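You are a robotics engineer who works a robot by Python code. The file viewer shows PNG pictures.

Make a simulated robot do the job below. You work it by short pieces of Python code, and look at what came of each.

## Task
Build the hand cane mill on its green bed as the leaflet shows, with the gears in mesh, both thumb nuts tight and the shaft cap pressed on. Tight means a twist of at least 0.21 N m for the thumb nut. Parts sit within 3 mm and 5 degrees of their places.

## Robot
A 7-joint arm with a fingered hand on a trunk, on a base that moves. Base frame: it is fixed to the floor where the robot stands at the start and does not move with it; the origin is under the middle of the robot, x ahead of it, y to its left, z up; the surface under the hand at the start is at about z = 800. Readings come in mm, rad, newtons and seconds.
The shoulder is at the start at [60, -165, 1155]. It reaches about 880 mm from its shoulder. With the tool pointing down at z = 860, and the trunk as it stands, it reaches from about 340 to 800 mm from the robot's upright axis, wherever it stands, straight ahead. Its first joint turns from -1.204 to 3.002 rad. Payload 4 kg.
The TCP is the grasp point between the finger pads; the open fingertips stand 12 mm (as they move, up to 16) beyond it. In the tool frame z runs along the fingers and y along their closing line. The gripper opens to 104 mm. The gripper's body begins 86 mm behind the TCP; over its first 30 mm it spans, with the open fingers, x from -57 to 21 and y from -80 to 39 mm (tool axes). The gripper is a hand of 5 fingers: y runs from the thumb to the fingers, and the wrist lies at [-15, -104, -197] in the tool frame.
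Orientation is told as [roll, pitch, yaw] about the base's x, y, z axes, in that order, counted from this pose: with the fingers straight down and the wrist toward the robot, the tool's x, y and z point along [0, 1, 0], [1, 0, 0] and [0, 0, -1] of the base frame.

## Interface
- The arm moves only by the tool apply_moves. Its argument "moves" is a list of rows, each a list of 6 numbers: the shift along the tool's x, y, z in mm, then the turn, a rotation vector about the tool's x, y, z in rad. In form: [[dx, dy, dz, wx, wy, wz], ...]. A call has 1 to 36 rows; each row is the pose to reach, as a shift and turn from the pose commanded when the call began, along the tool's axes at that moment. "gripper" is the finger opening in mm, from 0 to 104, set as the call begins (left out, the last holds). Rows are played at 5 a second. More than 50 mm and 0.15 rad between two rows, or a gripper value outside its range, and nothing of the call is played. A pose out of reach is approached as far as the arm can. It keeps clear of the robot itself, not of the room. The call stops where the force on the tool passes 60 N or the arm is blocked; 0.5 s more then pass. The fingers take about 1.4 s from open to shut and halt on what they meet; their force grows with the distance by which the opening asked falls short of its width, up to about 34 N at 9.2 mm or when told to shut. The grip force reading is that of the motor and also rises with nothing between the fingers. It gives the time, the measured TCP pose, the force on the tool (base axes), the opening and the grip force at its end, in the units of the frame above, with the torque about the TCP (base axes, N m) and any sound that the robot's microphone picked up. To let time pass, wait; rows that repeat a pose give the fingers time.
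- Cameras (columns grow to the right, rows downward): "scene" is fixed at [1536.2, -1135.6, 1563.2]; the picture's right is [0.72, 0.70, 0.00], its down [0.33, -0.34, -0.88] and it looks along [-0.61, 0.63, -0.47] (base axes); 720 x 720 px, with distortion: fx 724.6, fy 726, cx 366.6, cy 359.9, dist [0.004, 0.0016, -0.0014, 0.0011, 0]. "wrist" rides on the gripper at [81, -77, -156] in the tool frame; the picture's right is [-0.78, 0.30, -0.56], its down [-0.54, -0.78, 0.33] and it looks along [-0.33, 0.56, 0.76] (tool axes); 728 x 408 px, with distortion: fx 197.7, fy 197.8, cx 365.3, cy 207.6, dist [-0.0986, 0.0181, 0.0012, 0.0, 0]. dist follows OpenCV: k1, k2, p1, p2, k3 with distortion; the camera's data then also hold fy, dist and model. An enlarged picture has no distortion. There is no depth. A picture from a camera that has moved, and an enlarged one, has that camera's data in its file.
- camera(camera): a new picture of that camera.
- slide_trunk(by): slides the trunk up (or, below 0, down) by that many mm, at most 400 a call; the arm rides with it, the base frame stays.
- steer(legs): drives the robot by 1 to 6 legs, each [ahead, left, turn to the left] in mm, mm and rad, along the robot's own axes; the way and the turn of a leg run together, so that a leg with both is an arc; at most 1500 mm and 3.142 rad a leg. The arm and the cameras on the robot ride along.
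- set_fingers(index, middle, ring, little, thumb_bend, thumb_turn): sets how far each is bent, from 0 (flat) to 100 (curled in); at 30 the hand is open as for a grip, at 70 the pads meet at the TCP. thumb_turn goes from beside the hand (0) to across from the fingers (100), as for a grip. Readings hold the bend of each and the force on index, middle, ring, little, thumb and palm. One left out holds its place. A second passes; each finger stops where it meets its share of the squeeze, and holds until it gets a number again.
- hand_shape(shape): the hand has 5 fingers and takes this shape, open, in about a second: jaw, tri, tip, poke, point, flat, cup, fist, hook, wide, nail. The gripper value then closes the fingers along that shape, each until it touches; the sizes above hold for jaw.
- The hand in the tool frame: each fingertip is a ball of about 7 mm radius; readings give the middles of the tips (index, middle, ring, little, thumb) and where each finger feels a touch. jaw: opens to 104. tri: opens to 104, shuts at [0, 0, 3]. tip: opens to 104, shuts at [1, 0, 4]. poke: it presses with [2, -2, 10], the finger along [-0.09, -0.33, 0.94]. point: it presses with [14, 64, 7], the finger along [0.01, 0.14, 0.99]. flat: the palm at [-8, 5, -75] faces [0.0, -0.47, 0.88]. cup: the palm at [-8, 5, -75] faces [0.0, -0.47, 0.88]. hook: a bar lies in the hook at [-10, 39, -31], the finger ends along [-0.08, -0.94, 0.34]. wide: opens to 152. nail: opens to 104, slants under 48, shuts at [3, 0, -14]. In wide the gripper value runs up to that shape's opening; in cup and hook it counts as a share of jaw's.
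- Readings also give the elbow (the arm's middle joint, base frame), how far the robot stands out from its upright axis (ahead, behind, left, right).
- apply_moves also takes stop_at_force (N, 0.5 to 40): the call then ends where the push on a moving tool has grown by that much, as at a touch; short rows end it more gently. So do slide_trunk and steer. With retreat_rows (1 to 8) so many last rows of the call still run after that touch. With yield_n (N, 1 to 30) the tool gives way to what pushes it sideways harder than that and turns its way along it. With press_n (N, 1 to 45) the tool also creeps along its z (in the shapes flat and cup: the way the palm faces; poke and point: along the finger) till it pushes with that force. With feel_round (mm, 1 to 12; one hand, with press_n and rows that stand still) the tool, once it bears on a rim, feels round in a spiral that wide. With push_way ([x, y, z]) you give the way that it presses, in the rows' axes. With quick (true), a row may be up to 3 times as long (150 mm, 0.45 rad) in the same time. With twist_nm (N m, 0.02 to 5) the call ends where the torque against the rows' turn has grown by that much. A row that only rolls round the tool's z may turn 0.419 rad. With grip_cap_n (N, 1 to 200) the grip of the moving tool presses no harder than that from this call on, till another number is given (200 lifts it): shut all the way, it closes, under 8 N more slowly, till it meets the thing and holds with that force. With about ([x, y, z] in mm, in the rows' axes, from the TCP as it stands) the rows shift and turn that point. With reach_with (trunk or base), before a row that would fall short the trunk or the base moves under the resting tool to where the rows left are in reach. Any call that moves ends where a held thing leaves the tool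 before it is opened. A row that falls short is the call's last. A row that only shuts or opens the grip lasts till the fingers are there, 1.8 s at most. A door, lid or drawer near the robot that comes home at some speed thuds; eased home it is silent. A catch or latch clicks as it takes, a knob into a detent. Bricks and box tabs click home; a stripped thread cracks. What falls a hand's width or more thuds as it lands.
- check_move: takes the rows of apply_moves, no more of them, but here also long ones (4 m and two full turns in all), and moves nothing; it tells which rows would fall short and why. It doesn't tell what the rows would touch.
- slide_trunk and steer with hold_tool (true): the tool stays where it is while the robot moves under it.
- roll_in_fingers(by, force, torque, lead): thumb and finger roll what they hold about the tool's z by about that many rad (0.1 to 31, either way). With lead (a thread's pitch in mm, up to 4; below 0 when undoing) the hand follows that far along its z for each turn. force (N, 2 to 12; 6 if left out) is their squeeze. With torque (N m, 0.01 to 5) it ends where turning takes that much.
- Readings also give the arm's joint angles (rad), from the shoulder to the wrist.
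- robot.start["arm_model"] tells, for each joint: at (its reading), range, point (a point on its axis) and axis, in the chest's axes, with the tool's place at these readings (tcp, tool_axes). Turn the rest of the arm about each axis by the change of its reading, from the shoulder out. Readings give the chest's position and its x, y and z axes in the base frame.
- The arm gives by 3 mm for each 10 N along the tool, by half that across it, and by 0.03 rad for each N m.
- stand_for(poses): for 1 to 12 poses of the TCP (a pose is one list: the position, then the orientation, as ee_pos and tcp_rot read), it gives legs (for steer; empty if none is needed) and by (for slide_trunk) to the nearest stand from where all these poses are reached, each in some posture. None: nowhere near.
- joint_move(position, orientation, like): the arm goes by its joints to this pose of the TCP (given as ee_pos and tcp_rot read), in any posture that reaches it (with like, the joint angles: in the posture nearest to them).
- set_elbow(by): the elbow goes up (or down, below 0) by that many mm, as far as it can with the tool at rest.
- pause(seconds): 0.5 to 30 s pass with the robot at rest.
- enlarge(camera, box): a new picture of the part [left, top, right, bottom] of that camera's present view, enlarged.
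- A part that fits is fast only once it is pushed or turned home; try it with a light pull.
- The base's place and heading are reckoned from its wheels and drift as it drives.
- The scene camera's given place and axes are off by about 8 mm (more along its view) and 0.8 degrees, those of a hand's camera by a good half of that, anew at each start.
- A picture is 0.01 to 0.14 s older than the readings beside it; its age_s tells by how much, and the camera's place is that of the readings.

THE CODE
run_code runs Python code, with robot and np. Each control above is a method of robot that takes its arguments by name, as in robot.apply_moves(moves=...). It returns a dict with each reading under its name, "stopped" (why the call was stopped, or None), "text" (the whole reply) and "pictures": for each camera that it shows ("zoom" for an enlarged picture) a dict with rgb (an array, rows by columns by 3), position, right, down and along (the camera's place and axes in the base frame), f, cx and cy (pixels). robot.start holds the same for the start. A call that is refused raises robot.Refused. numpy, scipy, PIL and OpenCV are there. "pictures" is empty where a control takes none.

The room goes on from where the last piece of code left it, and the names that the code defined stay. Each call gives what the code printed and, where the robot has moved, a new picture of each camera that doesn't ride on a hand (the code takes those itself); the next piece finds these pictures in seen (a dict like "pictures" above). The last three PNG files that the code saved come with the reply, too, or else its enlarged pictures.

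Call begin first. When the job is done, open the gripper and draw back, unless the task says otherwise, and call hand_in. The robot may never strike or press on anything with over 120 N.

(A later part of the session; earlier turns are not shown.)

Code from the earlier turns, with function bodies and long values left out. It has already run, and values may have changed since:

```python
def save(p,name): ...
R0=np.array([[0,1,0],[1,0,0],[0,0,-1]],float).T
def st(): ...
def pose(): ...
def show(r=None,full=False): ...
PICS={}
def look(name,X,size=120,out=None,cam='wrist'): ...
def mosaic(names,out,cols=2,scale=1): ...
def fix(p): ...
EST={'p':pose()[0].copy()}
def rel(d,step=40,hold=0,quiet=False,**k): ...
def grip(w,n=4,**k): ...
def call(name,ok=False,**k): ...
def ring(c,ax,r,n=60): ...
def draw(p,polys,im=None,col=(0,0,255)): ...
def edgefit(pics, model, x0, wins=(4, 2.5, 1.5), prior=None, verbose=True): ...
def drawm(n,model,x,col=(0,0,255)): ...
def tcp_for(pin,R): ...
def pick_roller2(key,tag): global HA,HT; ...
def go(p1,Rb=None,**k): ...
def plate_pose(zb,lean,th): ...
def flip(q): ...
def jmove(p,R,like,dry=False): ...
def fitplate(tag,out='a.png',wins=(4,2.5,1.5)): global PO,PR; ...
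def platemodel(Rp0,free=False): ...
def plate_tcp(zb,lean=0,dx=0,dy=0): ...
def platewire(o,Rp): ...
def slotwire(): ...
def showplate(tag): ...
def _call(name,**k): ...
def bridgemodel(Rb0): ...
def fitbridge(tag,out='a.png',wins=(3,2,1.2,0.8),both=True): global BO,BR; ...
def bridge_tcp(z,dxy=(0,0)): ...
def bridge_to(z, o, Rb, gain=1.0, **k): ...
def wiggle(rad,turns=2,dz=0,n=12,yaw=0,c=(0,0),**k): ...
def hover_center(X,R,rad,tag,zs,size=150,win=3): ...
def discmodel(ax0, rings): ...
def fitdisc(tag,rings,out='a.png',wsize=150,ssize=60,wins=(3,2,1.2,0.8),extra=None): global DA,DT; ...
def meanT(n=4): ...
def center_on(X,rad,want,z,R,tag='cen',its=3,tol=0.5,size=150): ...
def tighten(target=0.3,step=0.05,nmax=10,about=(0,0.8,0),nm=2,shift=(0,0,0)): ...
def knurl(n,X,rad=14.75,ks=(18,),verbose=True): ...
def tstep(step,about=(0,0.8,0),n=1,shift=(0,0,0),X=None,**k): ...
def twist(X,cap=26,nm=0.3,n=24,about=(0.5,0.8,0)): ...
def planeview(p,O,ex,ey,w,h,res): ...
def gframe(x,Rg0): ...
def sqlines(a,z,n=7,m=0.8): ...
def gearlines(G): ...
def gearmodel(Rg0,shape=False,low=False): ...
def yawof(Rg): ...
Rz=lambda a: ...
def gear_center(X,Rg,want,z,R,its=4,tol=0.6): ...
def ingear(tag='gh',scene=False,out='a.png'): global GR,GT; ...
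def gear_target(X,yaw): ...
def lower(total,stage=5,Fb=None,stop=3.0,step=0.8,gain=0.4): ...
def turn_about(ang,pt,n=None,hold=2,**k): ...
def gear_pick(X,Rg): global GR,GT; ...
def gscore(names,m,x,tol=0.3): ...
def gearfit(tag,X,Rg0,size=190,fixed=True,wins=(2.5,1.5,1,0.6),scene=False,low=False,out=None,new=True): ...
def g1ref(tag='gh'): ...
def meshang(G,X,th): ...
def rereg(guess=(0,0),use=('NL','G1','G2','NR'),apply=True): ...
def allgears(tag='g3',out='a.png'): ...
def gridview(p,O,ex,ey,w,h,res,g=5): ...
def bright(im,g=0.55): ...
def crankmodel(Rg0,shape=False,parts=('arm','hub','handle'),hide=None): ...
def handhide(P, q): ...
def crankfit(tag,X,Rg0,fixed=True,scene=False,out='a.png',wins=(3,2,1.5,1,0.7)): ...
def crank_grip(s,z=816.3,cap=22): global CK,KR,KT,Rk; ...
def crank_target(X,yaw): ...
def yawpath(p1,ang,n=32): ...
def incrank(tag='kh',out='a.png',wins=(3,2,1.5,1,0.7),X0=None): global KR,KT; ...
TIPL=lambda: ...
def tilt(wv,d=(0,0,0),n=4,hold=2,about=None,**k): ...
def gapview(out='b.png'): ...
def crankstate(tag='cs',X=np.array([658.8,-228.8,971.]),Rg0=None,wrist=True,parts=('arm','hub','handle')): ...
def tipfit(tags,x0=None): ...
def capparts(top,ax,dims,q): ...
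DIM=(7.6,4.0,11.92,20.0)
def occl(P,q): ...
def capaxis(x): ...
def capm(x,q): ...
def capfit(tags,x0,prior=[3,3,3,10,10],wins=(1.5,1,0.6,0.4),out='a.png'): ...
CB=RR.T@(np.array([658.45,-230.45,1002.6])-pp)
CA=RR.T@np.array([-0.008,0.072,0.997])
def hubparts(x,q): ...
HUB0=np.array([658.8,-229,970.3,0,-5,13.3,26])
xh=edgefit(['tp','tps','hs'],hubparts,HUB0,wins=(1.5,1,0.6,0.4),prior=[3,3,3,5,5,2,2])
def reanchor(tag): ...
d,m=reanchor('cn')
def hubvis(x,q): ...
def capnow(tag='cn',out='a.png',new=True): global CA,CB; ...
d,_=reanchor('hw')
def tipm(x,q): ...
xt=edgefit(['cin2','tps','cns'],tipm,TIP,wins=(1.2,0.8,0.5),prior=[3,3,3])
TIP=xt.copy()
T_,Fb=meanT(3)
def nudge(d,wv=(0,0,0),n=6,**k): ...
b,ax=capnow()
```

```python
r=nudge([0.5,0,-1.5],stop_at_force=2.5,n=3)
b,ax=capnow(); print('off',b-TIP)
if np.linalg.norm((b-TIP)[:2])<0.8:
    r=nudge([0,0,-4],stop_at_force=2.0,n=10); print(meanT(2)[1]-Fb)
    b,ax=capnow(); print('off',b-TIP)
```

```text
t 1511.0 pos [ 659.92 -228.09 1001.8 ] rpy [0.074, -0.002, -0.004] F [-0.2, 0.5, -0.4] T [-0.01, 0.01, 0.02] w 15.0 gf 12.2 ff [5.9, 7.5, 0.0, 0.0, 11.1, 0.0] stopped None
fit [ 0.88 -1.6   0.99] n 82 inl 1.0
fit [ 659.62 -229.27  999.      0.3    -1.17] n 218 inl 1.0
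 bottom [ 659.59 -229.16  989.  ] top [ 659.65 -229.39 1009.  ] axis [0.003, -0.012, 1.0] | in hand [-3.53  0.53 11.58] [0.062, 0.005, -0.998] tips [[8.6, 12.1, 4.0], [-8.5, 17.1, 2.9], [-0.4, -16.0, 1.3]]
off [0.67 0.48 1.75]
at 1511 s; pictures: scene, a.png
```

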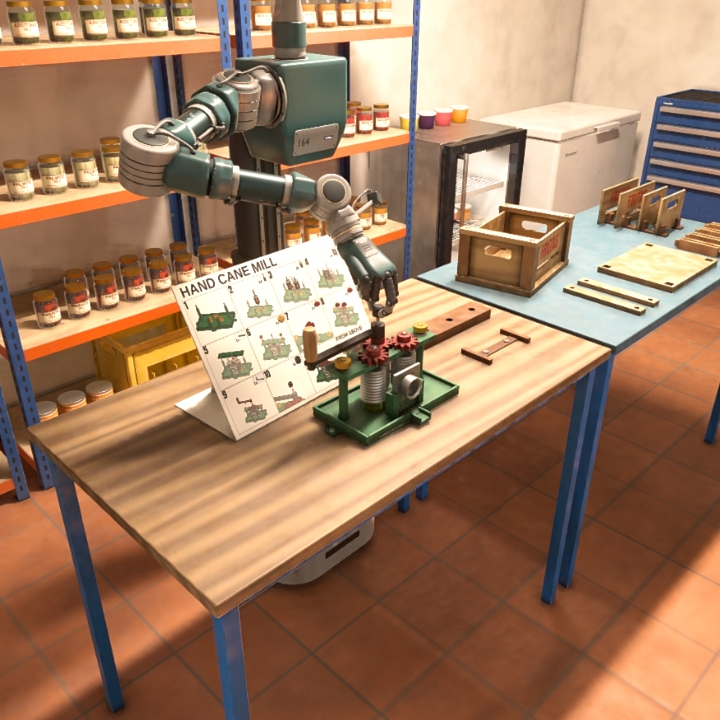

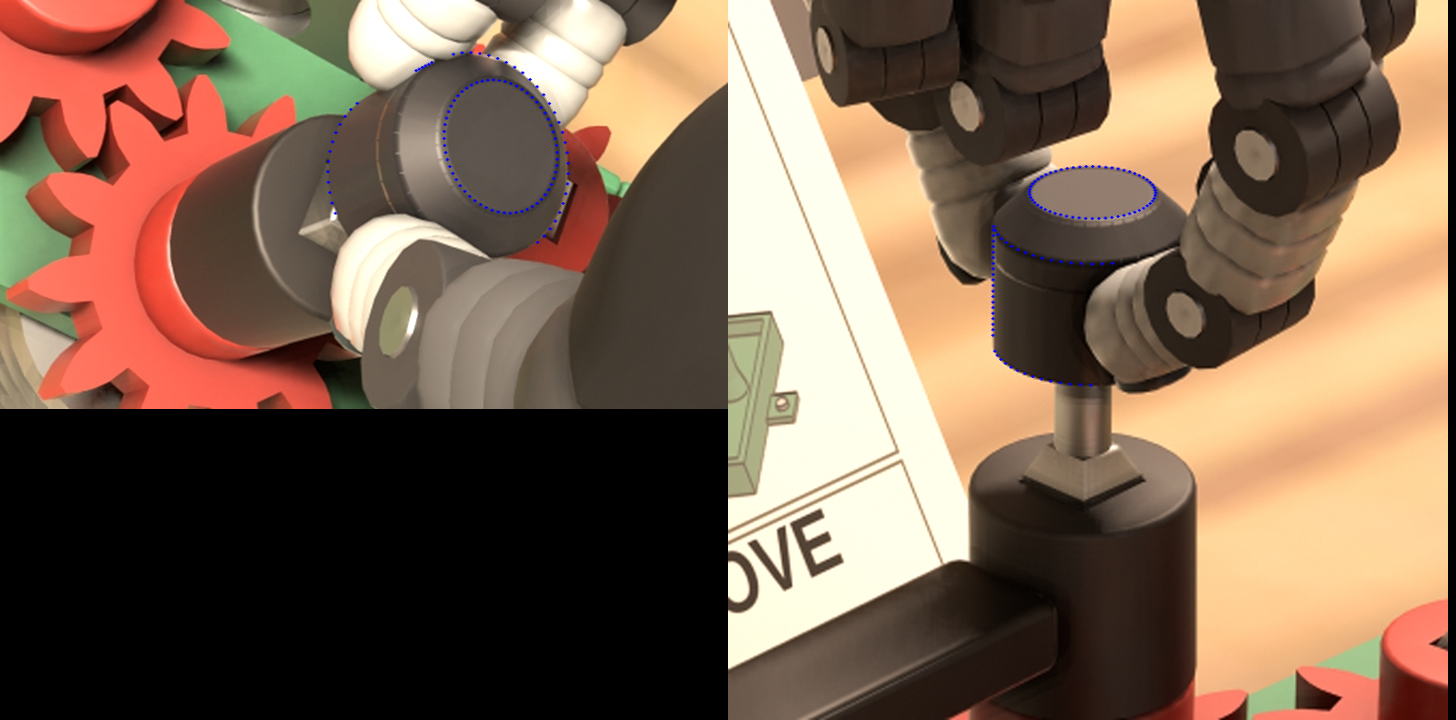

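```python
r=nudge([0,-0.15,-5],stop_at_force=2.0,n=12); print(meanT(2)[1]-Fb)
b,ax=capnow(); print('off',b-TIP)
```

```text
t 1514.0 pos [ 659.94 -228.59  996.6 ] rpy [0.074, -0.002, -0.004] F [0.3, -0.1, -0.3] T [0.02, 0.01, 0.0] w 13.7 gf 12.0 ff [5.5, 6.3, 0.0, 0.0, 9.1, 0.0] stopped None
[-0.16 -0.2  -0.14]
fit [ 0.6  -1.18  0.92] n 85 inl 1.0
fit [ 659.13 -230.52  994.85    5.03   -8.96] n 190 inl 0.99
 bottom [ 658.63 -229.62  984.9 ] top [ 659.63 -231.41 1004.8 ] axis [0.05, -0.089, 0.995] | in hand [-3.01 -0.73 10.68] [-0.015, 0.052, -0.999] tips [[7.9, 8.7, 3.1], [-8.9, 14.2, 2.8], [-0.2, -12.9, 1.5]]
off [-0.29  0.01 -2.35]
at 1515 s; pictures: scene, a.png
```

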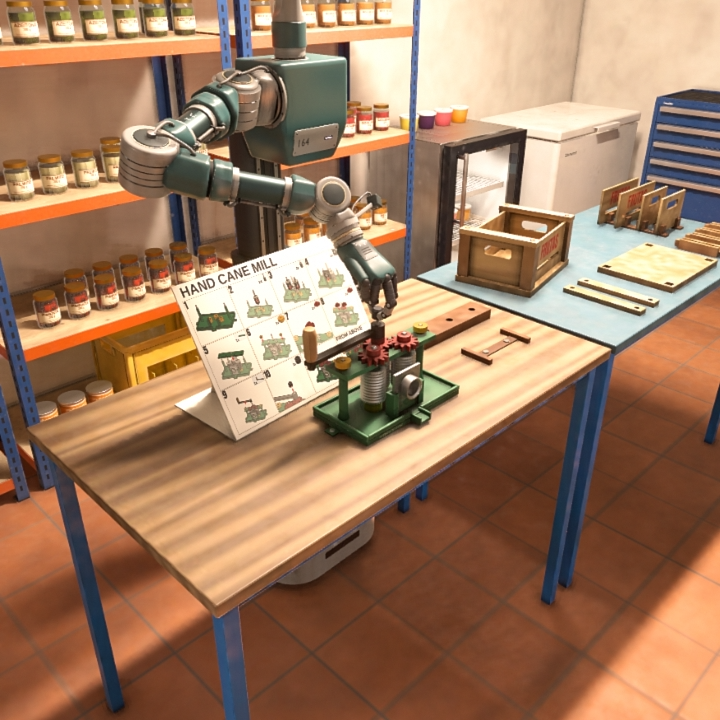

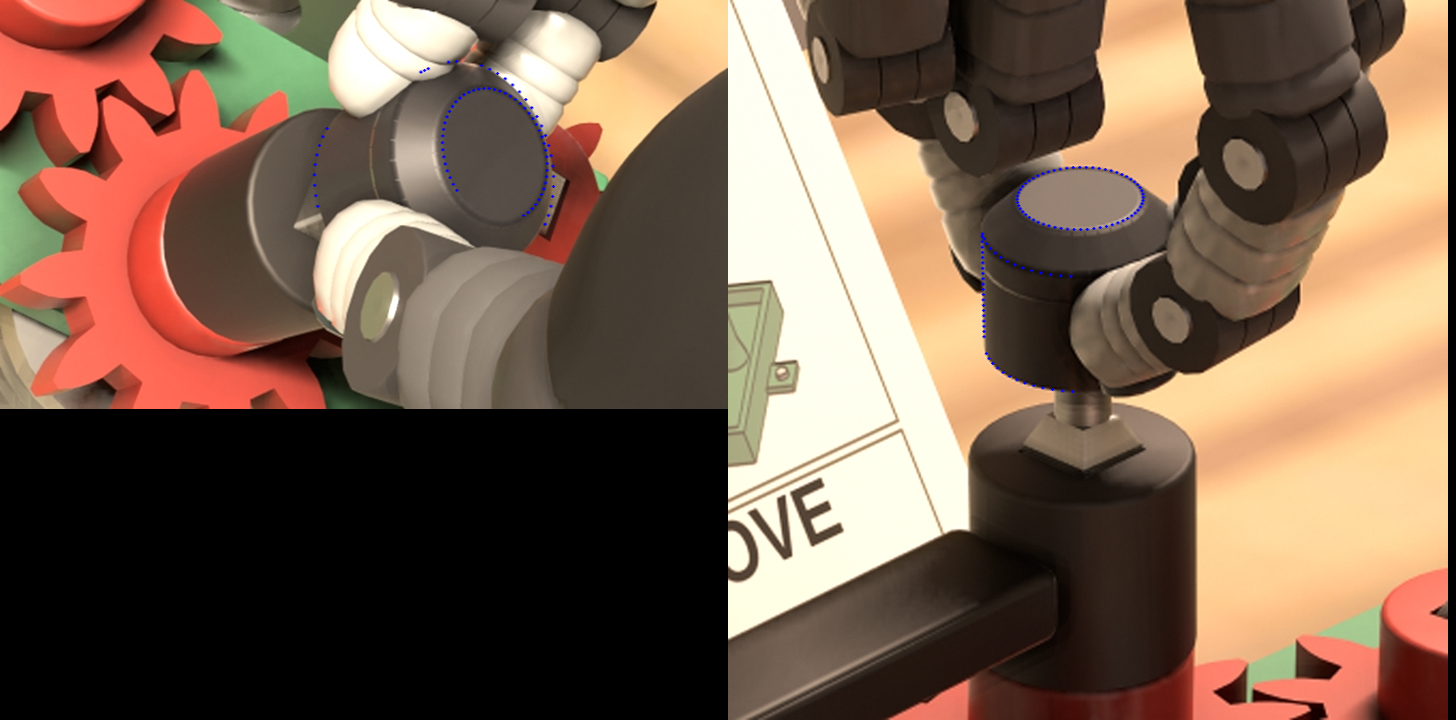

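```python
r=nudge([-0.2,0,-3],[-0.06,-0.035,0],stop_at_force=2.0,n=10,grip_cap_n=8); print(r['text']); print(meanT(2)[1]-Fb)
b,ax=capnow(); print('off',b-TIP)
```

```text
t 1517.6 pos [ 658.77 -225.81  993.5 ] rpy [0.016, -0.038, -0.003] F [0.1, -0.6, -0.3] T [0.02, -0.03, 0.02] w 14.6 gf 8.3 ff [3.6, 5.5, 0.0, 0.0, 6.1, 0.0] stopped None
t: 1517.6
ee_pos: [652.6, -241.3, 993.5]
tcp_rot: [0.016, -0.038, -0.028]
force: [0.1, -0.6, -0.3]
mean force: [-0.28, 0.22, -0.37]
ft_torque: [0.02, -0.03, 0.02]
width: 14.6
gripper_force: 8.3
shape: tri
bend: [69.0, 65.0, 100.0, 100.0, 64.0, 100.0]
finger forces: [3.6, 5.5, 0.0, 0.0, 6.1, 0.0]
fingertips: [[7.7, 9.4, 4.2], [-8.7, 14.7, 2.8], [-25.3, -4.0, -64.6], [-36.6, -4.7, -71.4], [-0.6, -13.9, 2.5]]
touch: [[5.8, 7.0, 3.1], [-6.8, 12.2, 3.8], -, -, [-2.3, -11.1, 1.7]]
joint angles: [1.237, 1.121, -1.646, 2.126, -2.581, 1.07, -1.803]
elbow: [367.3, -512.1, 1268.8]
joints allow a turn about the tool's z of: [5.411, -0.698]
trunk travel left (down, up): [-821.0, 89.0]
robot x, y, heading: [153.0, -51.3, -0.001]
stands out: [555.0, 240.0, 240.0, 534.0]
chest position: [153.6, -53.3, 1325.5]
chest axes: [[1.0, -0.0012, -0.0021], [0.0012, 1.0, 0.0031], [0.0021, -0.0031, 1.0]]
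[ 0.06  0.09 -0.29]
fit [0.15 0.04 0.92] n 79 inl 1.0
fit [ 658.53 -229.48  991.63   -0.6     3.53] n 199 inl 1.0
 bottom [ 658.59 -229.83  981.64] top [ 658.47 -229.13 1001.63] axis [-0.006, 0.035, 0.999] | in hand [-3.96 -0.44 11.17] [0.051, 0.032, -0.998] tips [[9.7, 8.2, 4.0], [-8.7, 14.7, 2.8], [-1.1, -13.3, 3.1]]
off [-0.33 -0.19 -5.61]
at 1519 s; pictures: scene, a.png
```

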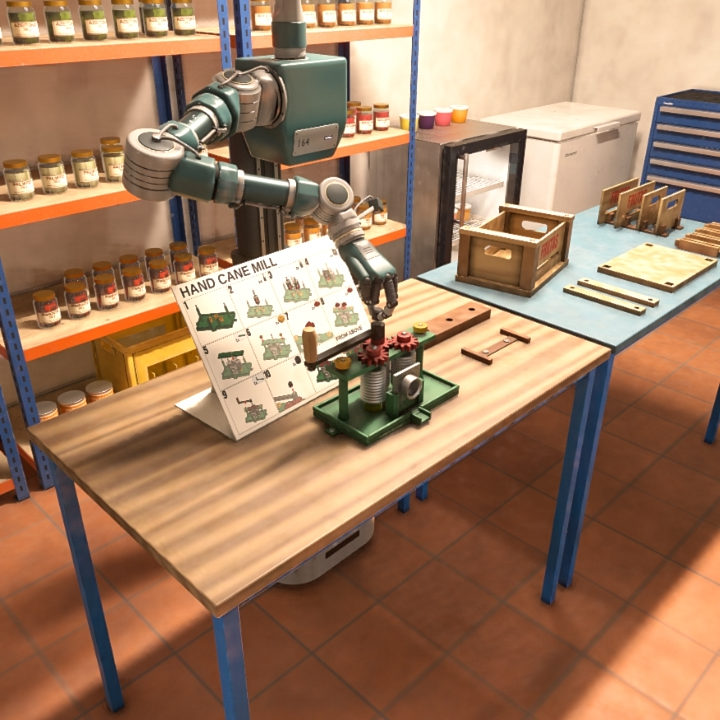

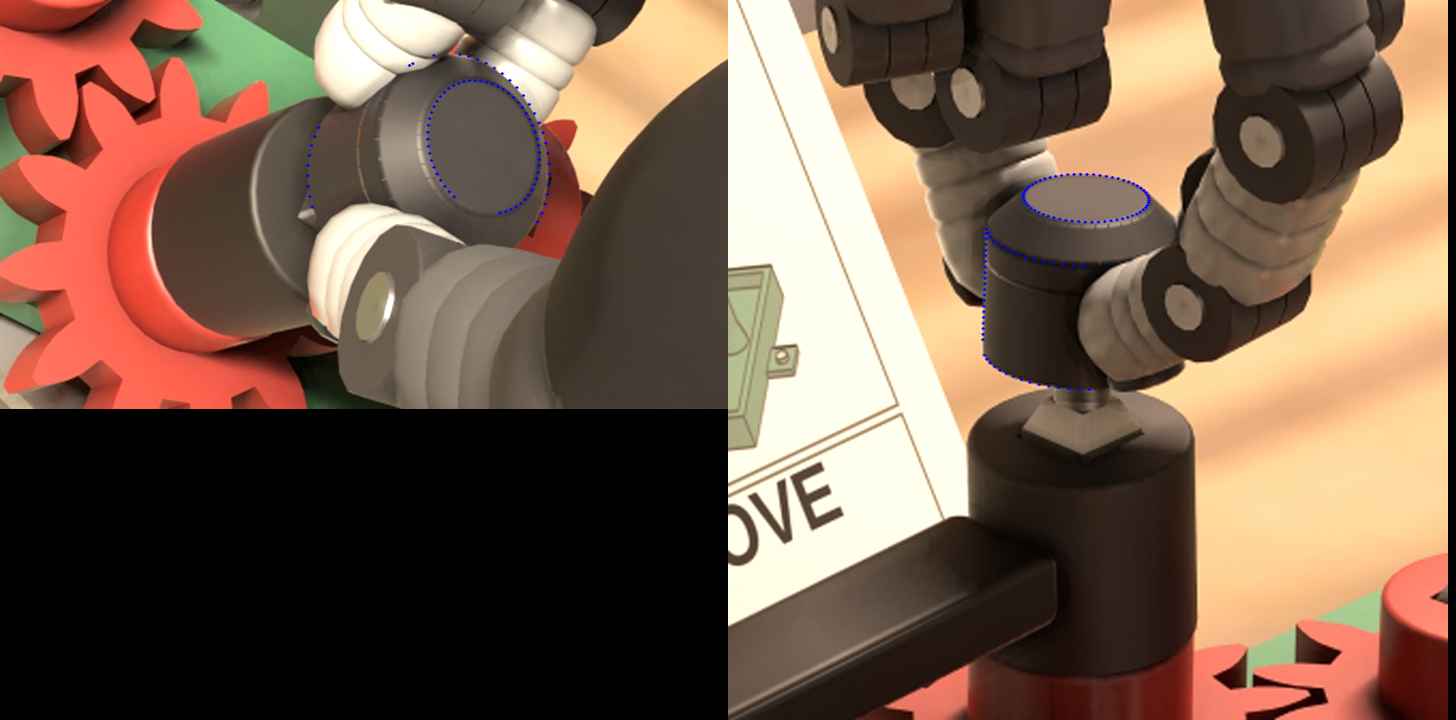

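```python
r=nudge([0,0,-3.5],[0.035,0.005,0],stop_at_force=2.0,n=10,grip_cap_n=7); print(r['text'][:600]); print(meanT(2)[1]-Fb)
b,ax=capnow(); print('off',b-TIP)
```

```text
t 1521.2 pos [ 659.2 -227.   990.2] rpy [0.052, -0.04, -0.007] F [-0.5, 1.8, -0.1] T [0.04, 0.03, -0.02] w 9.6 gf 7.0 ff [1.6, 4.0, 0.1, 0.1, 5.2, 0.0] stopped None
t: 1521.2
ee_pos: [653.0, -242.5, 990.2]
tcp_rot: [0.052, -0.04, -0.032]
force: [-0.5, 1.8, -0.1]
mean force: [0.17, 1.2, -0.11]
ft_torque: [0.04, 0.03, -0.02]
width: 9.6
gripper_force: 7.0
shape: tri
bend: [70.0, 65.0, 100.0, 100.0, 66.0, 100.0]
finger forces: [1.6, 4.0, 0.1, 0.1, 5.2, 0.0]
fingertips: [[7.8, 7.7, 3.9], [-8.1, 13.6, 3.7], [-25.3, -4.0, -64.6], [-36.6, -4.7, -71.4], [-0.8, -11.9, 3.3]]
touch: [[5.1, 6.1, 2.7], [-6.9, 11.6, 7.0], -, -, [-0.5, -9.4, 3.1]]
joint angles: [1.222, 1.138, -1.641, 2.119, -2.583, 1.019, -1.791]
elbow: [363.7, -515.2, 1267.9]
joints allow a turn about t
[-0.54  1.28 -0.17]
fit [ 1.01 -0.8   0.83] n 73 inl 1.0
fit [ 658.68 -230.21  987.82    6.91   -8.69] n 189 inl 1.0
 bottom [ 657.99 -229.34  977.88] top [ 659.36 -231.07  997.75] axis [0.069, -0.086, 0.994] | in hand [-3.75 -0.95 11.48] [-0.034, 0.109, -0.993] tips [[7.8, 7.7, 3.9], [-8.1, 13.6, 3.7], [-0.8, -11.9, 3.3]]
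off [-0.93  0.3  -9.38]
at 1522 s; pictures: scene, a.png
```

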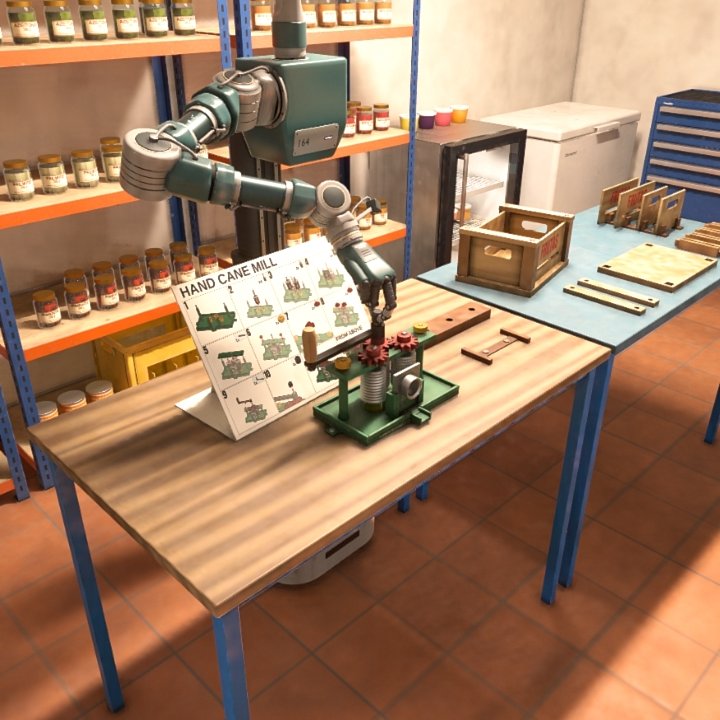

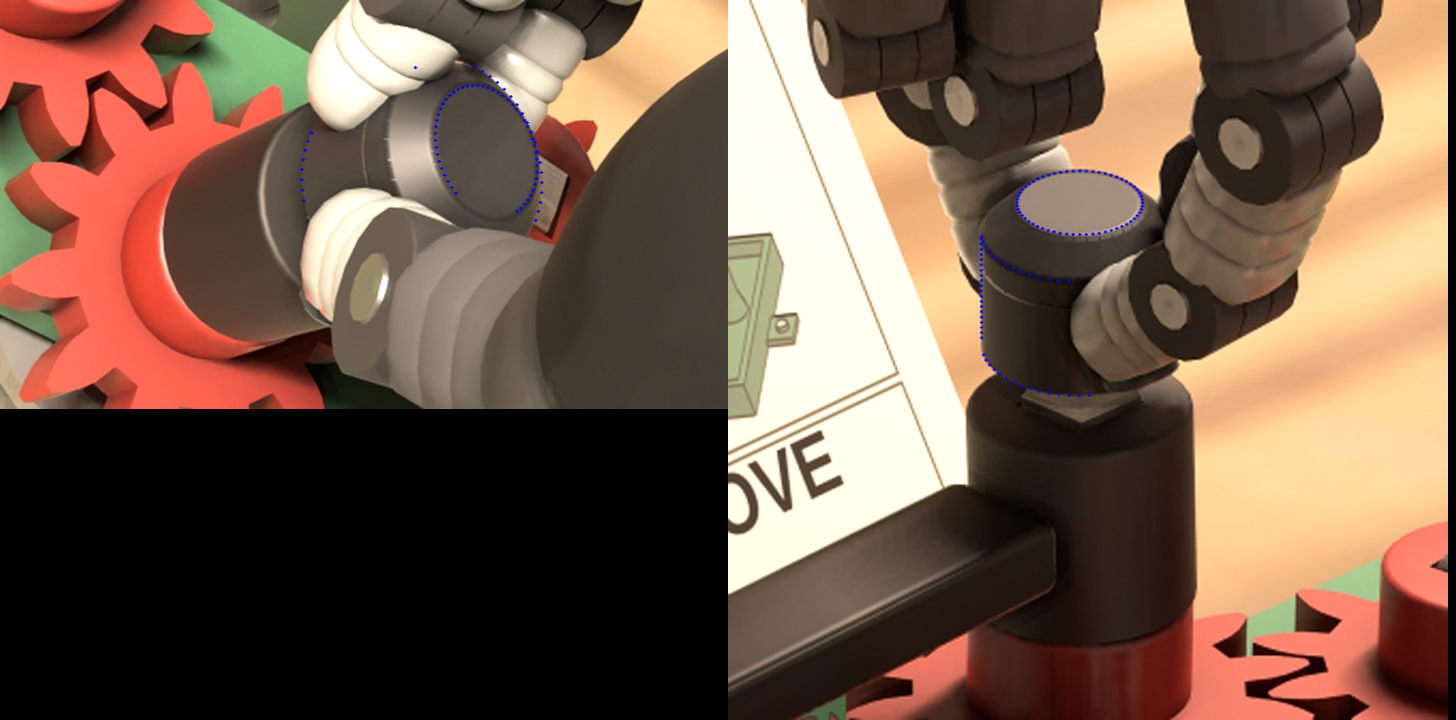

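```python
r=call('apply_moves',moves=[[0]*6]*4,grip_cap_n=3); show(); print(r['fingertips'])
r=call('apply_moves',moves=[[0]*6]*4,gripper=22,ok=True); show(); print(r['fingertips'],r.get('sound'))
r=call('apply_moves',moves=[[0]*6]*4,gripper=40,ok=True); show(); print(r['fingertips'],r.get('sound'))
pp,RR=pose(); CB=RR.T@(np.array([658.9,-229.6,977])-pp); CA=RR.T@np.array([0,0,1.])
b,ax=capnow(); print('off',b-TIP)
```

```text
t 1523.4 pos [ 659.6  -227.29  990.4 ] rpy [0.052, -0.04, -0.007] F [-0.1, 0.3, 0.2] T [0.01, -0.01, -0.02] w 10.5 gf 3.0 ff [0.4, 1.7, 0.0, 0.1, 1.9, 0.1] stopped None
[[7.5, 8.3, 3.2], [-9.0, 13.8, 3.0], [-24.8, -5.7, -61.5], [-36.2, -7.0, -66.6], [0.0, -14.0, 2.3]]
t 1525.1 pos [ 659.51 -227.4   990.5 ] rpy [0.052, -0.04, -0.007] F [0.1, 0.7, -0.4] T [0.04, 0.01, 0.0] w 21.8 gf 0.1 ff [0.0, 0.1, 0.1, 0.0, 0.0, 0.1] stopped None
[[7.6, 17.9, 4.5], [-8.8, 18.4, 4.2], [-25.3, -7.3, -56.5], [-35.1, -8.4, -62.5], [0.2, -19.7, 4.2]] None
t 1526.5 pos [ 659.61 -227.39  990.5 ] rpy [0.052, -0.04, -0.007] F [0.2, -0.1, -0.3] T [0.01, 0.02, -0.01] w 38.3 gf 0.1 ff [0.0, 0.1, 0.0, 0.0, 0.0, 0.0] stopped None
[[8.2, 27.1, 4.1], [-9.2, 27.1, 4.1], [-25.3, -7.3, -56.5], [-35.1, -8.4, -62.5], [-1.3, -27.8, 3.3]] None
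fit [ 1.36 -0.95  0.13] n 60 inl 1.0
fit [ 657.18 -228.87  986.93   -1.9     1.92] n 215 inl 1.0
 bottom [ 657.37 -229.06  976.94] top [ 656.99 -228.67  996.93] axis [-0.019, 0.019, 1.0] | in hand [-3.32 -1.4  13.24] [0.071, 0.021, -0.997] tips [[8.2, 27.1, 4.1], [-9.2, 27.1, 4.1], [-1.3, -27.8, 3.3]]
off [ -1.54   0.58 -10.32]
at 1527 s; pictures: scene, a.png
```

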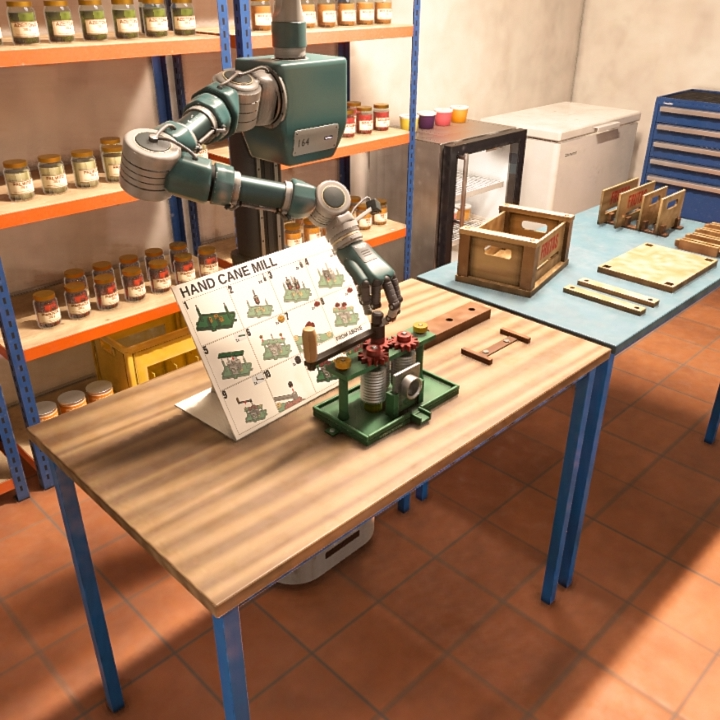

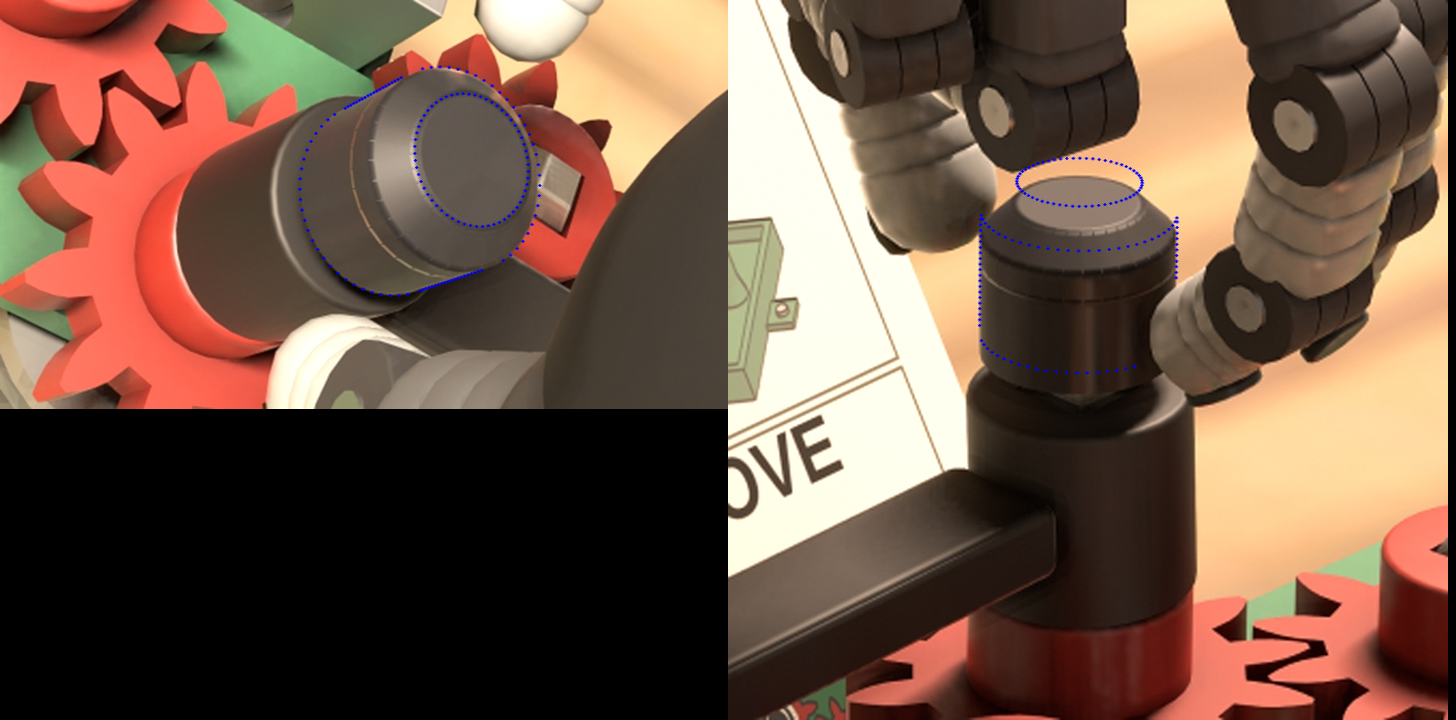

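```python
EST['p']=pose()[0].copy()
r=go([659.5,-227.5,1030],R0,step=5,stop_at_force=3)
def capon(tag,z0=974.5,out='a.png'):
    global CB,CA
    pp,RR=pose(); CB=RR.T@(np.array([658.9,-229.6,z0])-pp); CA=RR.T@np.array([0,0,1.])
    return capnow(tag,out)
b,ax=capon('co0'); print('off',b-TIP)
```

```text
t 1528.7 pos [ 660.81 -227.46 1027.9 ] rpy [-0.002, 0.004, -0.001] F [-0.2, -0.6, 0.0] T [-0.01, -0.03, -0.04] w 38.5 gf 0.0 ff [0.1, 0.0, 0.0, 0.0, 0.0, 0.1] stopped None
  err 2.48 0.0045 fore 204 elbow [383.0, -506.0, 1288.0] q [1.325, 1.122, -1.62, 2.142, -2.429, 1.141, -1.887] chest 1328.5999999999992
fit [ 0.44 -0.57  1.29] n 75 inl 1.0
fit [ 657.85 -229.46  984.79   -1.27   -0.02] n 307 inl 1.0
 bottom [ 657.97 -229.46  974.79] top [ 657.72 -229.46  994.79] axis [-0.013, -0.0, 1.0] | in hand [-2.47 -2.19 51.84] [-0.002, -0.017, -1.0] tips [[8.2, 27.1, 4.1], [-9.2, 27.1, 4.1], [-1.3, -27.8, 3.3]]
off [ -0.94   0.18 -12.46]
at 1529 s; pictures: scene, a.png
```

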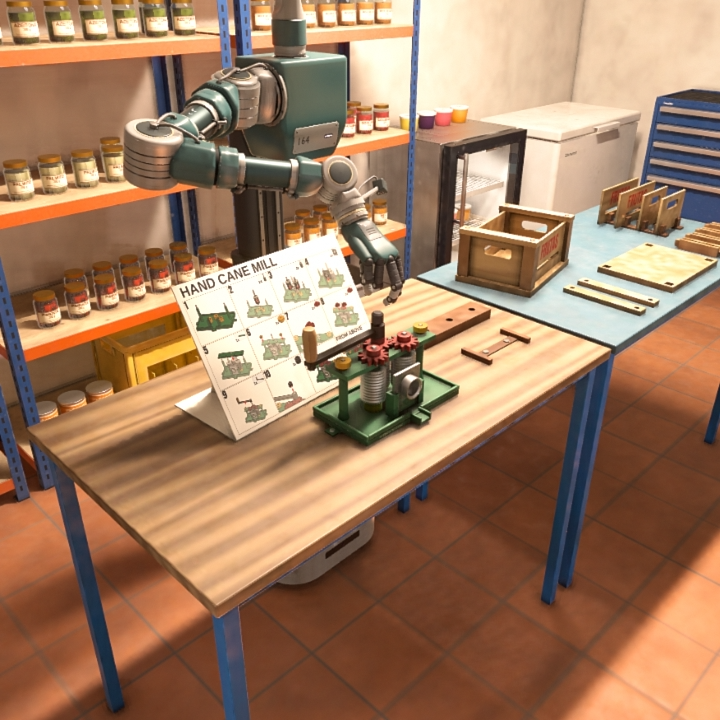

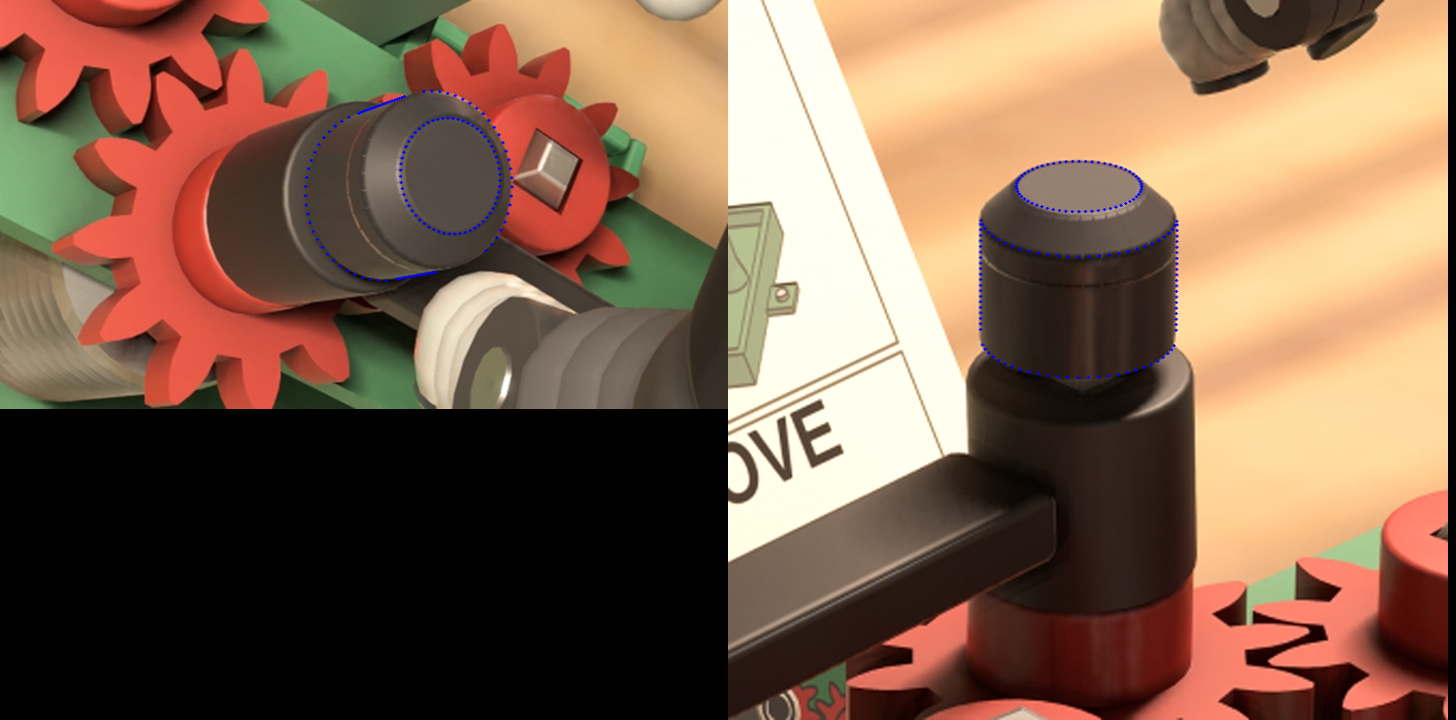

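```python
r=go([659,-229,1050],R0,step=8)
r=call('apply_moves',moves=[[0]*6],grip_cap_n=200)
r=call('hand_shape',shape='poke'); r=call('pause',seconds=2); print(r['fingertips'])
ft=np.array(r['fingertips'][0]); pp,RR=pose()
CT=b+20*ax
tgt=np.array([CT[0]-0.3,CT[1]-0.3,CT[2]+7+9])-R0@ft; print(tgt)
r=go(tgt,R0,step=4,stop_at_force=3)
print(st()['fingertips'][0], pose()[0]+pose()[1]@np.array(st()['fingertips'][0]))
look('pk',CT,90); look('pks',CT,50,cam='scene')
pp,RR=pose(); fc=pp+RR@np.array(st()['fingertips'][0])
polys=[np.array([CT,CT+[0,0,30]]),ring(CT,[0,0,1],7.6)]
mosaic([draw(PICS[n],polys) for n in ('pk','pks')],'a.png')
```

```text
t 1530.0 pos [ 657.44 -228.65 1050.6 ] rpy [0.004, 0.0, 0.006] F [0.0, -0.1, 0.3] T [0.0, -0.01, 0.01] w 38.5 gf 0.0 ff [0.0, 0.1, 0.0, 0.0, 0.0, 0.0] stopped None
  err 1.71 0.0074 fore 217 elbow [377.0, -509.0, 1294.0] q [1.36, 1.143, -1.593, 2.166, -2.374, 1.162, -1.92] chest 1328.5999999999992
[[1.7, 0.4, 3.0], [-8.3, -4.2, -47.1], [-24.5, -6.7, -55.2], [-37.8, -8.8, -61.2], [5.6, -2.8, -41.3]]
[ 657.02 -231.46 1013.79]
t 1536.5 pos [ 657.33 -232.25 1013.8 ] rpy [0.001, 0.002, -0.004] F [0.5, -0.9, 1.1] T [0.01, 0.05, 0.0] w 0.0 gf 0.0 ff [0.0, 0.0, 0.0, 0.1, 0.0, 0.0] stopped None
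  err 0.84 0.0044 fore 192 elbow [378.0, -506.0, 1281.0] q [1.279, 1.129, -1.623, 2.131, -2.475, 1.108, -1.871] chest 1328.5999999999992
[1.7, 0.4, 3.0] [ 657.73 -230.55 1010.8 ]
at 1537 s; pictures: scene, a.png
```

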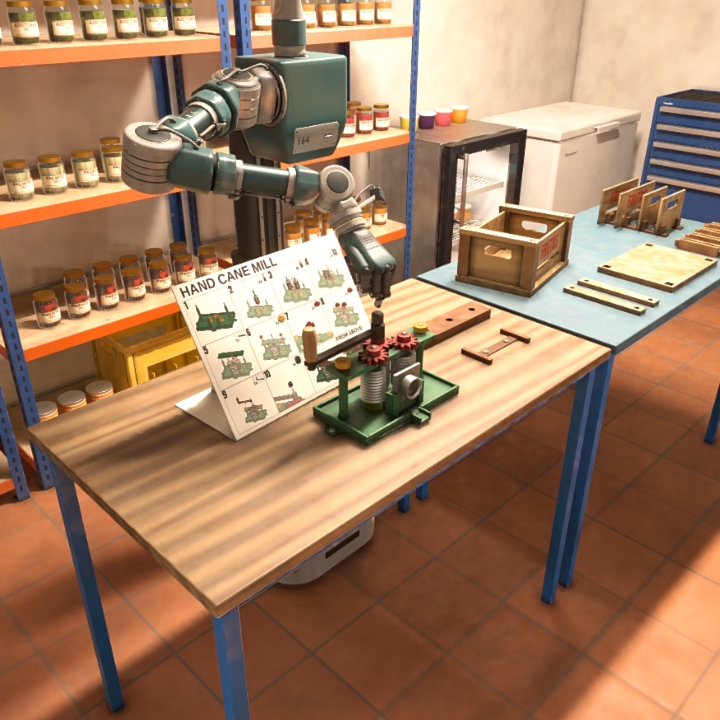

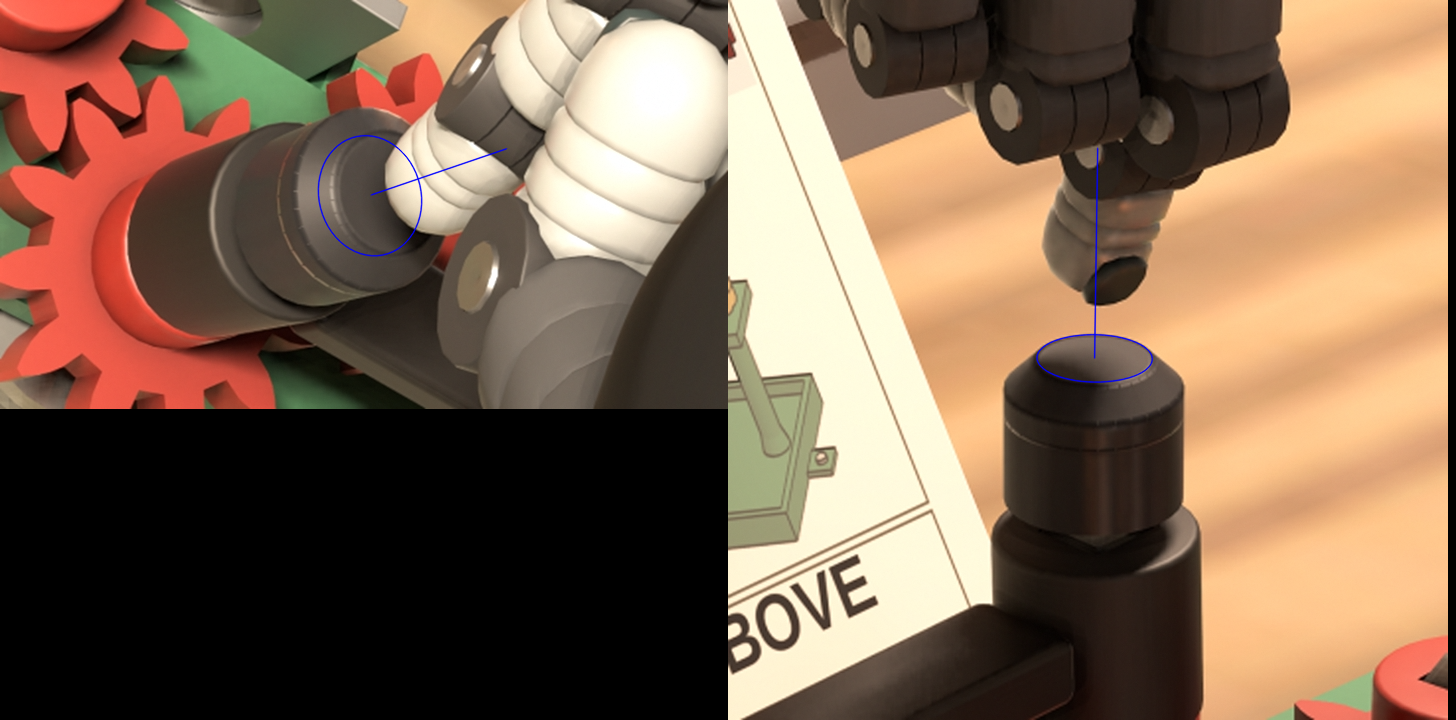

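```python
T_,Fb=meanT(2); print(Fb)
r=rel([-0.3,0.4,-12],step=1,stop_at_force=2); print(r['stopped'])
def capscene(tag,z0=974.5):
    c=np.array([658.3,-229.5,z0+10]); look(tag,c,44,cam='scene'); q=fix(PICS[tag]); e=q['right'].copy(); e[2]=0; e/=np.linalg.norm(e)
    def m(x,q_):
        ax=np.array([0,0,1.])+e*x[2]/100; ax/=np.linalg.norm(ax); M=capparts(c+e*x[0]+[0,0,x[1]]+10*ax,ax,DIM,q_); return M[1:]
    x=edgefit([tag],m,np.zeros(3),wins=(2.5,1.5,0.8,0.5),prior=[3,3,10],verbose=False); print('  cap bottom z',round(z0+x[1],2),'side',round(x[0],2),'lean',round(x[2]/100,3))
    return drawm(tag,m,x)
ims=[capscene('pz0')]
for F in (8,15):
    r=call('apply_moves',moves=[[0]*6]*10,press_n=F,push_way=[0,0,1]); show(); print(r['mean force'],r['fingertips'][0],r['touch'],[l for l in r['text'].split('\n') if 'sound' in l or 'click' in l or 'heard' in l])
    ims.append(capscene('pz%d'%F))
print(r['text'])
mosaic(ims[1:],'a.png'); look('pk',CT,90,out='b.png');
```

```text
[-0.21  0.17  0.24]
t 1540.9 pos [ 656.11 -231.58 1003.2 ] rpy [0.002, 0.002, -0.004] F [0.3, 0.5, 1.6] T [0.0, 0.02, 0.0] w 0.0 gf 0.0 ff [1.2, 0.0, 0.1, 0.1, 0.0, 0.0] stopped stopped in row 13: the force on the tool changed by as much as was asked; the commanded pose now lies on the row's line, as far along as the tool got
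stopped in row 13: the force on the tool changed by as much as was asked; the commanded pose now lies on the row's line, as far along as the tool got
  cap bottom z 974.86 side -0.31 lean -0.016
t 1543.1 pos [ 658.1  -231.03 1005.1 ] rpy [0.005, -0.004, -0.002] F [-1.5, 0.7, 8.3] T [0.02, -0.03, -0.04] w 0.0 gf 0.1 ff [8.2, 0.0, 0.1, 0.0, 0.0, 0.0] stopped None
[-0.66, 0.91, 7.77] [2.9, 1.1, 3.1] [[4.7, 4.5, 11.4], None, None, None, None] []
  cap bottom z 974.61 side 0.44 lean 0.034
NOTE: ['heard: snap']
t 1545.3 pos [ 658.21 -231.63 1004.1 ] rpy [0.007, -0.01, -0.003] F [1.1, 1.5, 14.3] T [0.11, -0.02, 0.0] w 0.0 gf 0.3 ff [14.6, 0.0, 0.0, 0.1, 0.0, 0.0] stopped None
[0.08, 0.21, 13.72] [1.9, -1.0, 2.9] [[4.6, 1.9, 10.1], None, None, None, None] ['heard: snap']
  cap bottom z 974.62 side 0.32 lean 0.021
t: 1545.3
ee_pos: [651.9, -247.1, 1004.1]
tcp_rot: [0.007, -0.01, -0.028]
force: [1.1, 1.5, 14.3]
mean force: [0.08, 0.21, 13.72]
ft_torque: [0.11, -0.02, 0.0]
width: 0.0
gripper_force: 0.3
shape: poke
bend: [71.0, 93.0, 95.0, 96.0, 100.0, 100.0]
finger forces: [14.6, 0.0, 0.0, 0.1, 0.0, 0.0]
fingertips: [[1.9, -1.0, 2.9], [-8.3, -4.2, -47.1], [-24.5, -6.7, -55.2], [-37.8, -8.8, -61.2], [5.6, -2.8, -41.3]]
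touch: [[4.6, 1.9, 10.1], -, -, -, -]
joint angles: [1.253, 1.126, -1.625, 2.114, -2.508, 1.082, -1.859]
elbow: [366.9, -516.8, 1274.5]
joints allow a turn about the tool's z of: [5.411, -0.698]
trunk travel left (down, up): [-823.0, 87.0]
robot x, y, heading: [153.0, -51.3, -0.001]
stands out: [542.0, 240.0, 240.0, 534.0]
chest position: [152.2, -53.4, 1328.7]
chest axes: [[1.0, -0.0011, -0.0005], [0.0011, 1.0, 0.0024], [0.0005, -0.0024, 1.0]]
heard: snap
at 1545 s; pictures: scene, a.png, b.png
```

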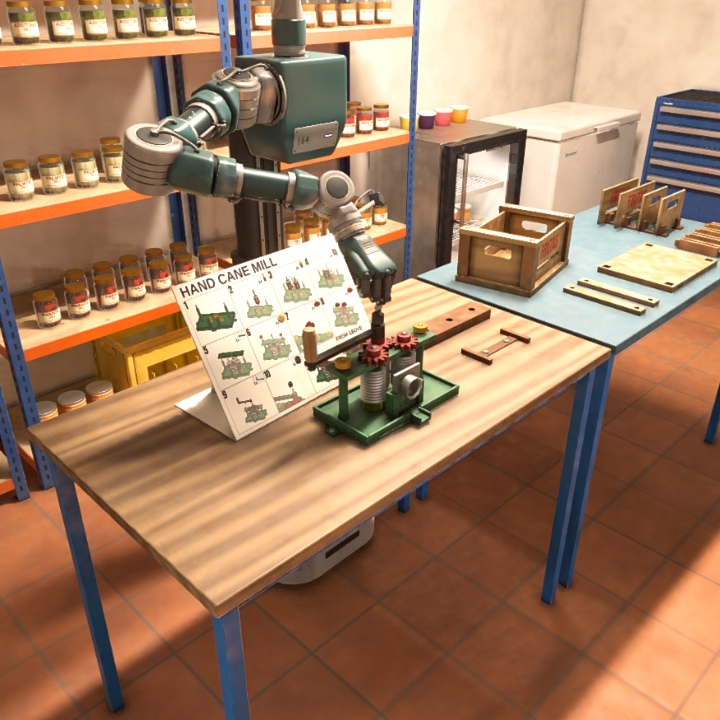

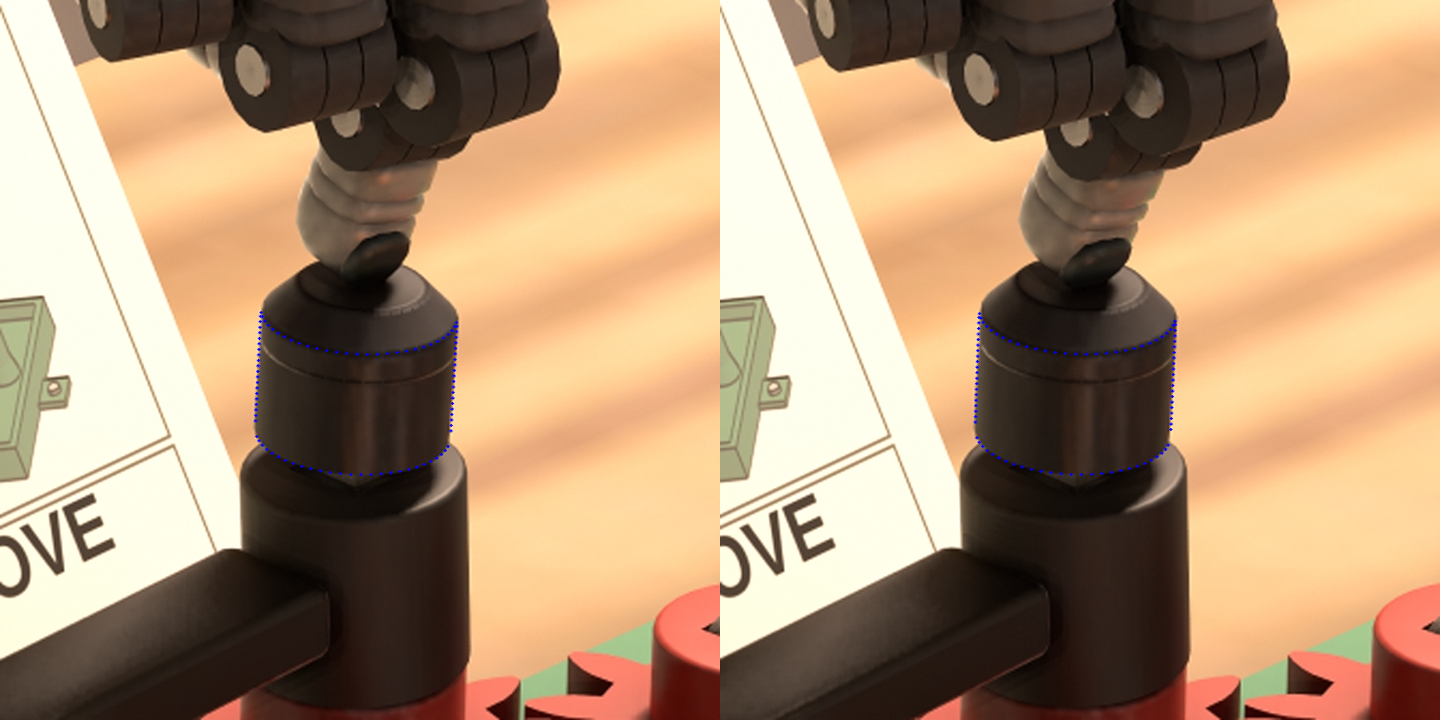

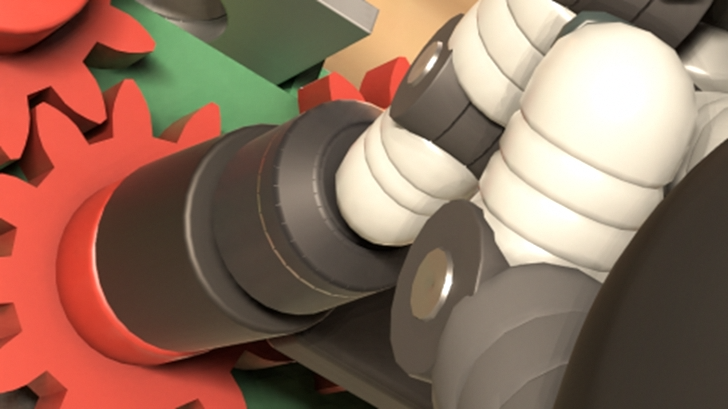

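```python
r=rel([0,0,12],step=2,hold=1)
EST['p']=pose()[0].copy()
r=go([658.5,-228.5,1050],R0,step=8)
r=call('hand_shape',shape='tri'); grip(44,4)
r=go([658.5,-228.5,1030],R0,step=5,stop_at_force=3)
b,ax=capon('co1'); print('off',b-TIP)
```

```text
t 1546.9 pos [ 655.7  -231.09 1008.4 ] rpy [0.002, 0.001, -0.004] F [0.8, 0.2, 0.0] T [0.02, 0.01, 0.0] w 0.0 gf 0.0 ff [0.1, 0.1, 0.0, 0.1, 0.0, 0.0] stopped None
t 1548.6 pos [ 659.23 -228.2  1050.8 ] rpy [-0.0, -0.001, 0.003] F [0.4, 0.4, 0.5] T [-0.01, -0.01, -0.01] w 0.0 gf 0.1 ff [0.0, 0.0, 0.0, 0.0, 0.1, 0.1] stopped None
  err 1.12 0.0033 fore 216 elbow [381.0, -508.0, 1291.0] q [1.339, 1.141, -1.571, 2.166, -2.381, 1.173, -1.922] chest 1328.4999999999993
t 1551.5 pos [ 659.32 -228.1  1050.6 ] rpy [-0.0, -0.001, 0.003] F [0.4, -0.6, 0.6] T [0.01, 0.01, 0.0] w 43.3 gf 0.0 ff [0.1, 0.0, 0.1, 0.0, 0.1, 0.1] stopped None
  tips [[8.2, 30.0, 6.0], [-8.3, 29.6, 3.1], [-24.5, -6.7, -55.2], [-37.2, -7.9, -61.1], [-0.2, -29.7, 2.9]]
t 1553.4 pos [ 658.47 -229.72 1029.4 ] rpy [-0.0, -0.001, 0.003] F [-0.1, 0.2, -0.1] T [0.01, 0.0, -0.01] w 43.3 gf 0.0 ff [0.1, 0.0, 0.1, 0.1, 0.1, 0.0] stopped None
  err 1.36 0.0033 fore 201 elbow [381.0, -507.0, 1282.0] q [1.293, 1.131, -1.588, 2.145, -2.436, 1.138, -1.899] chest 1328.4999999999993
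fit [-0.14 -0.87  3.4 ] n 72 inl 0.99
fit [ 659.56 -230.35  982.01   -0.59    0.25] n 240 inl 1.0
 bottom [ 659.62 -230.37  972.01] top [ 659.5  -230.32  992.01] axis [-0.006, 0.002, 1.0] | in hand [-1.52  0.95 53.99] [0.003, -0.005, -1.0] tips [[8.2, 30.0, 6.0], [-8.3, 29.6, 3.1], [-0.2, -29.7, 2.9]]
off [  0.7   -0.73 -15.24]
at 1553 s; pictures: scene, a.png
```

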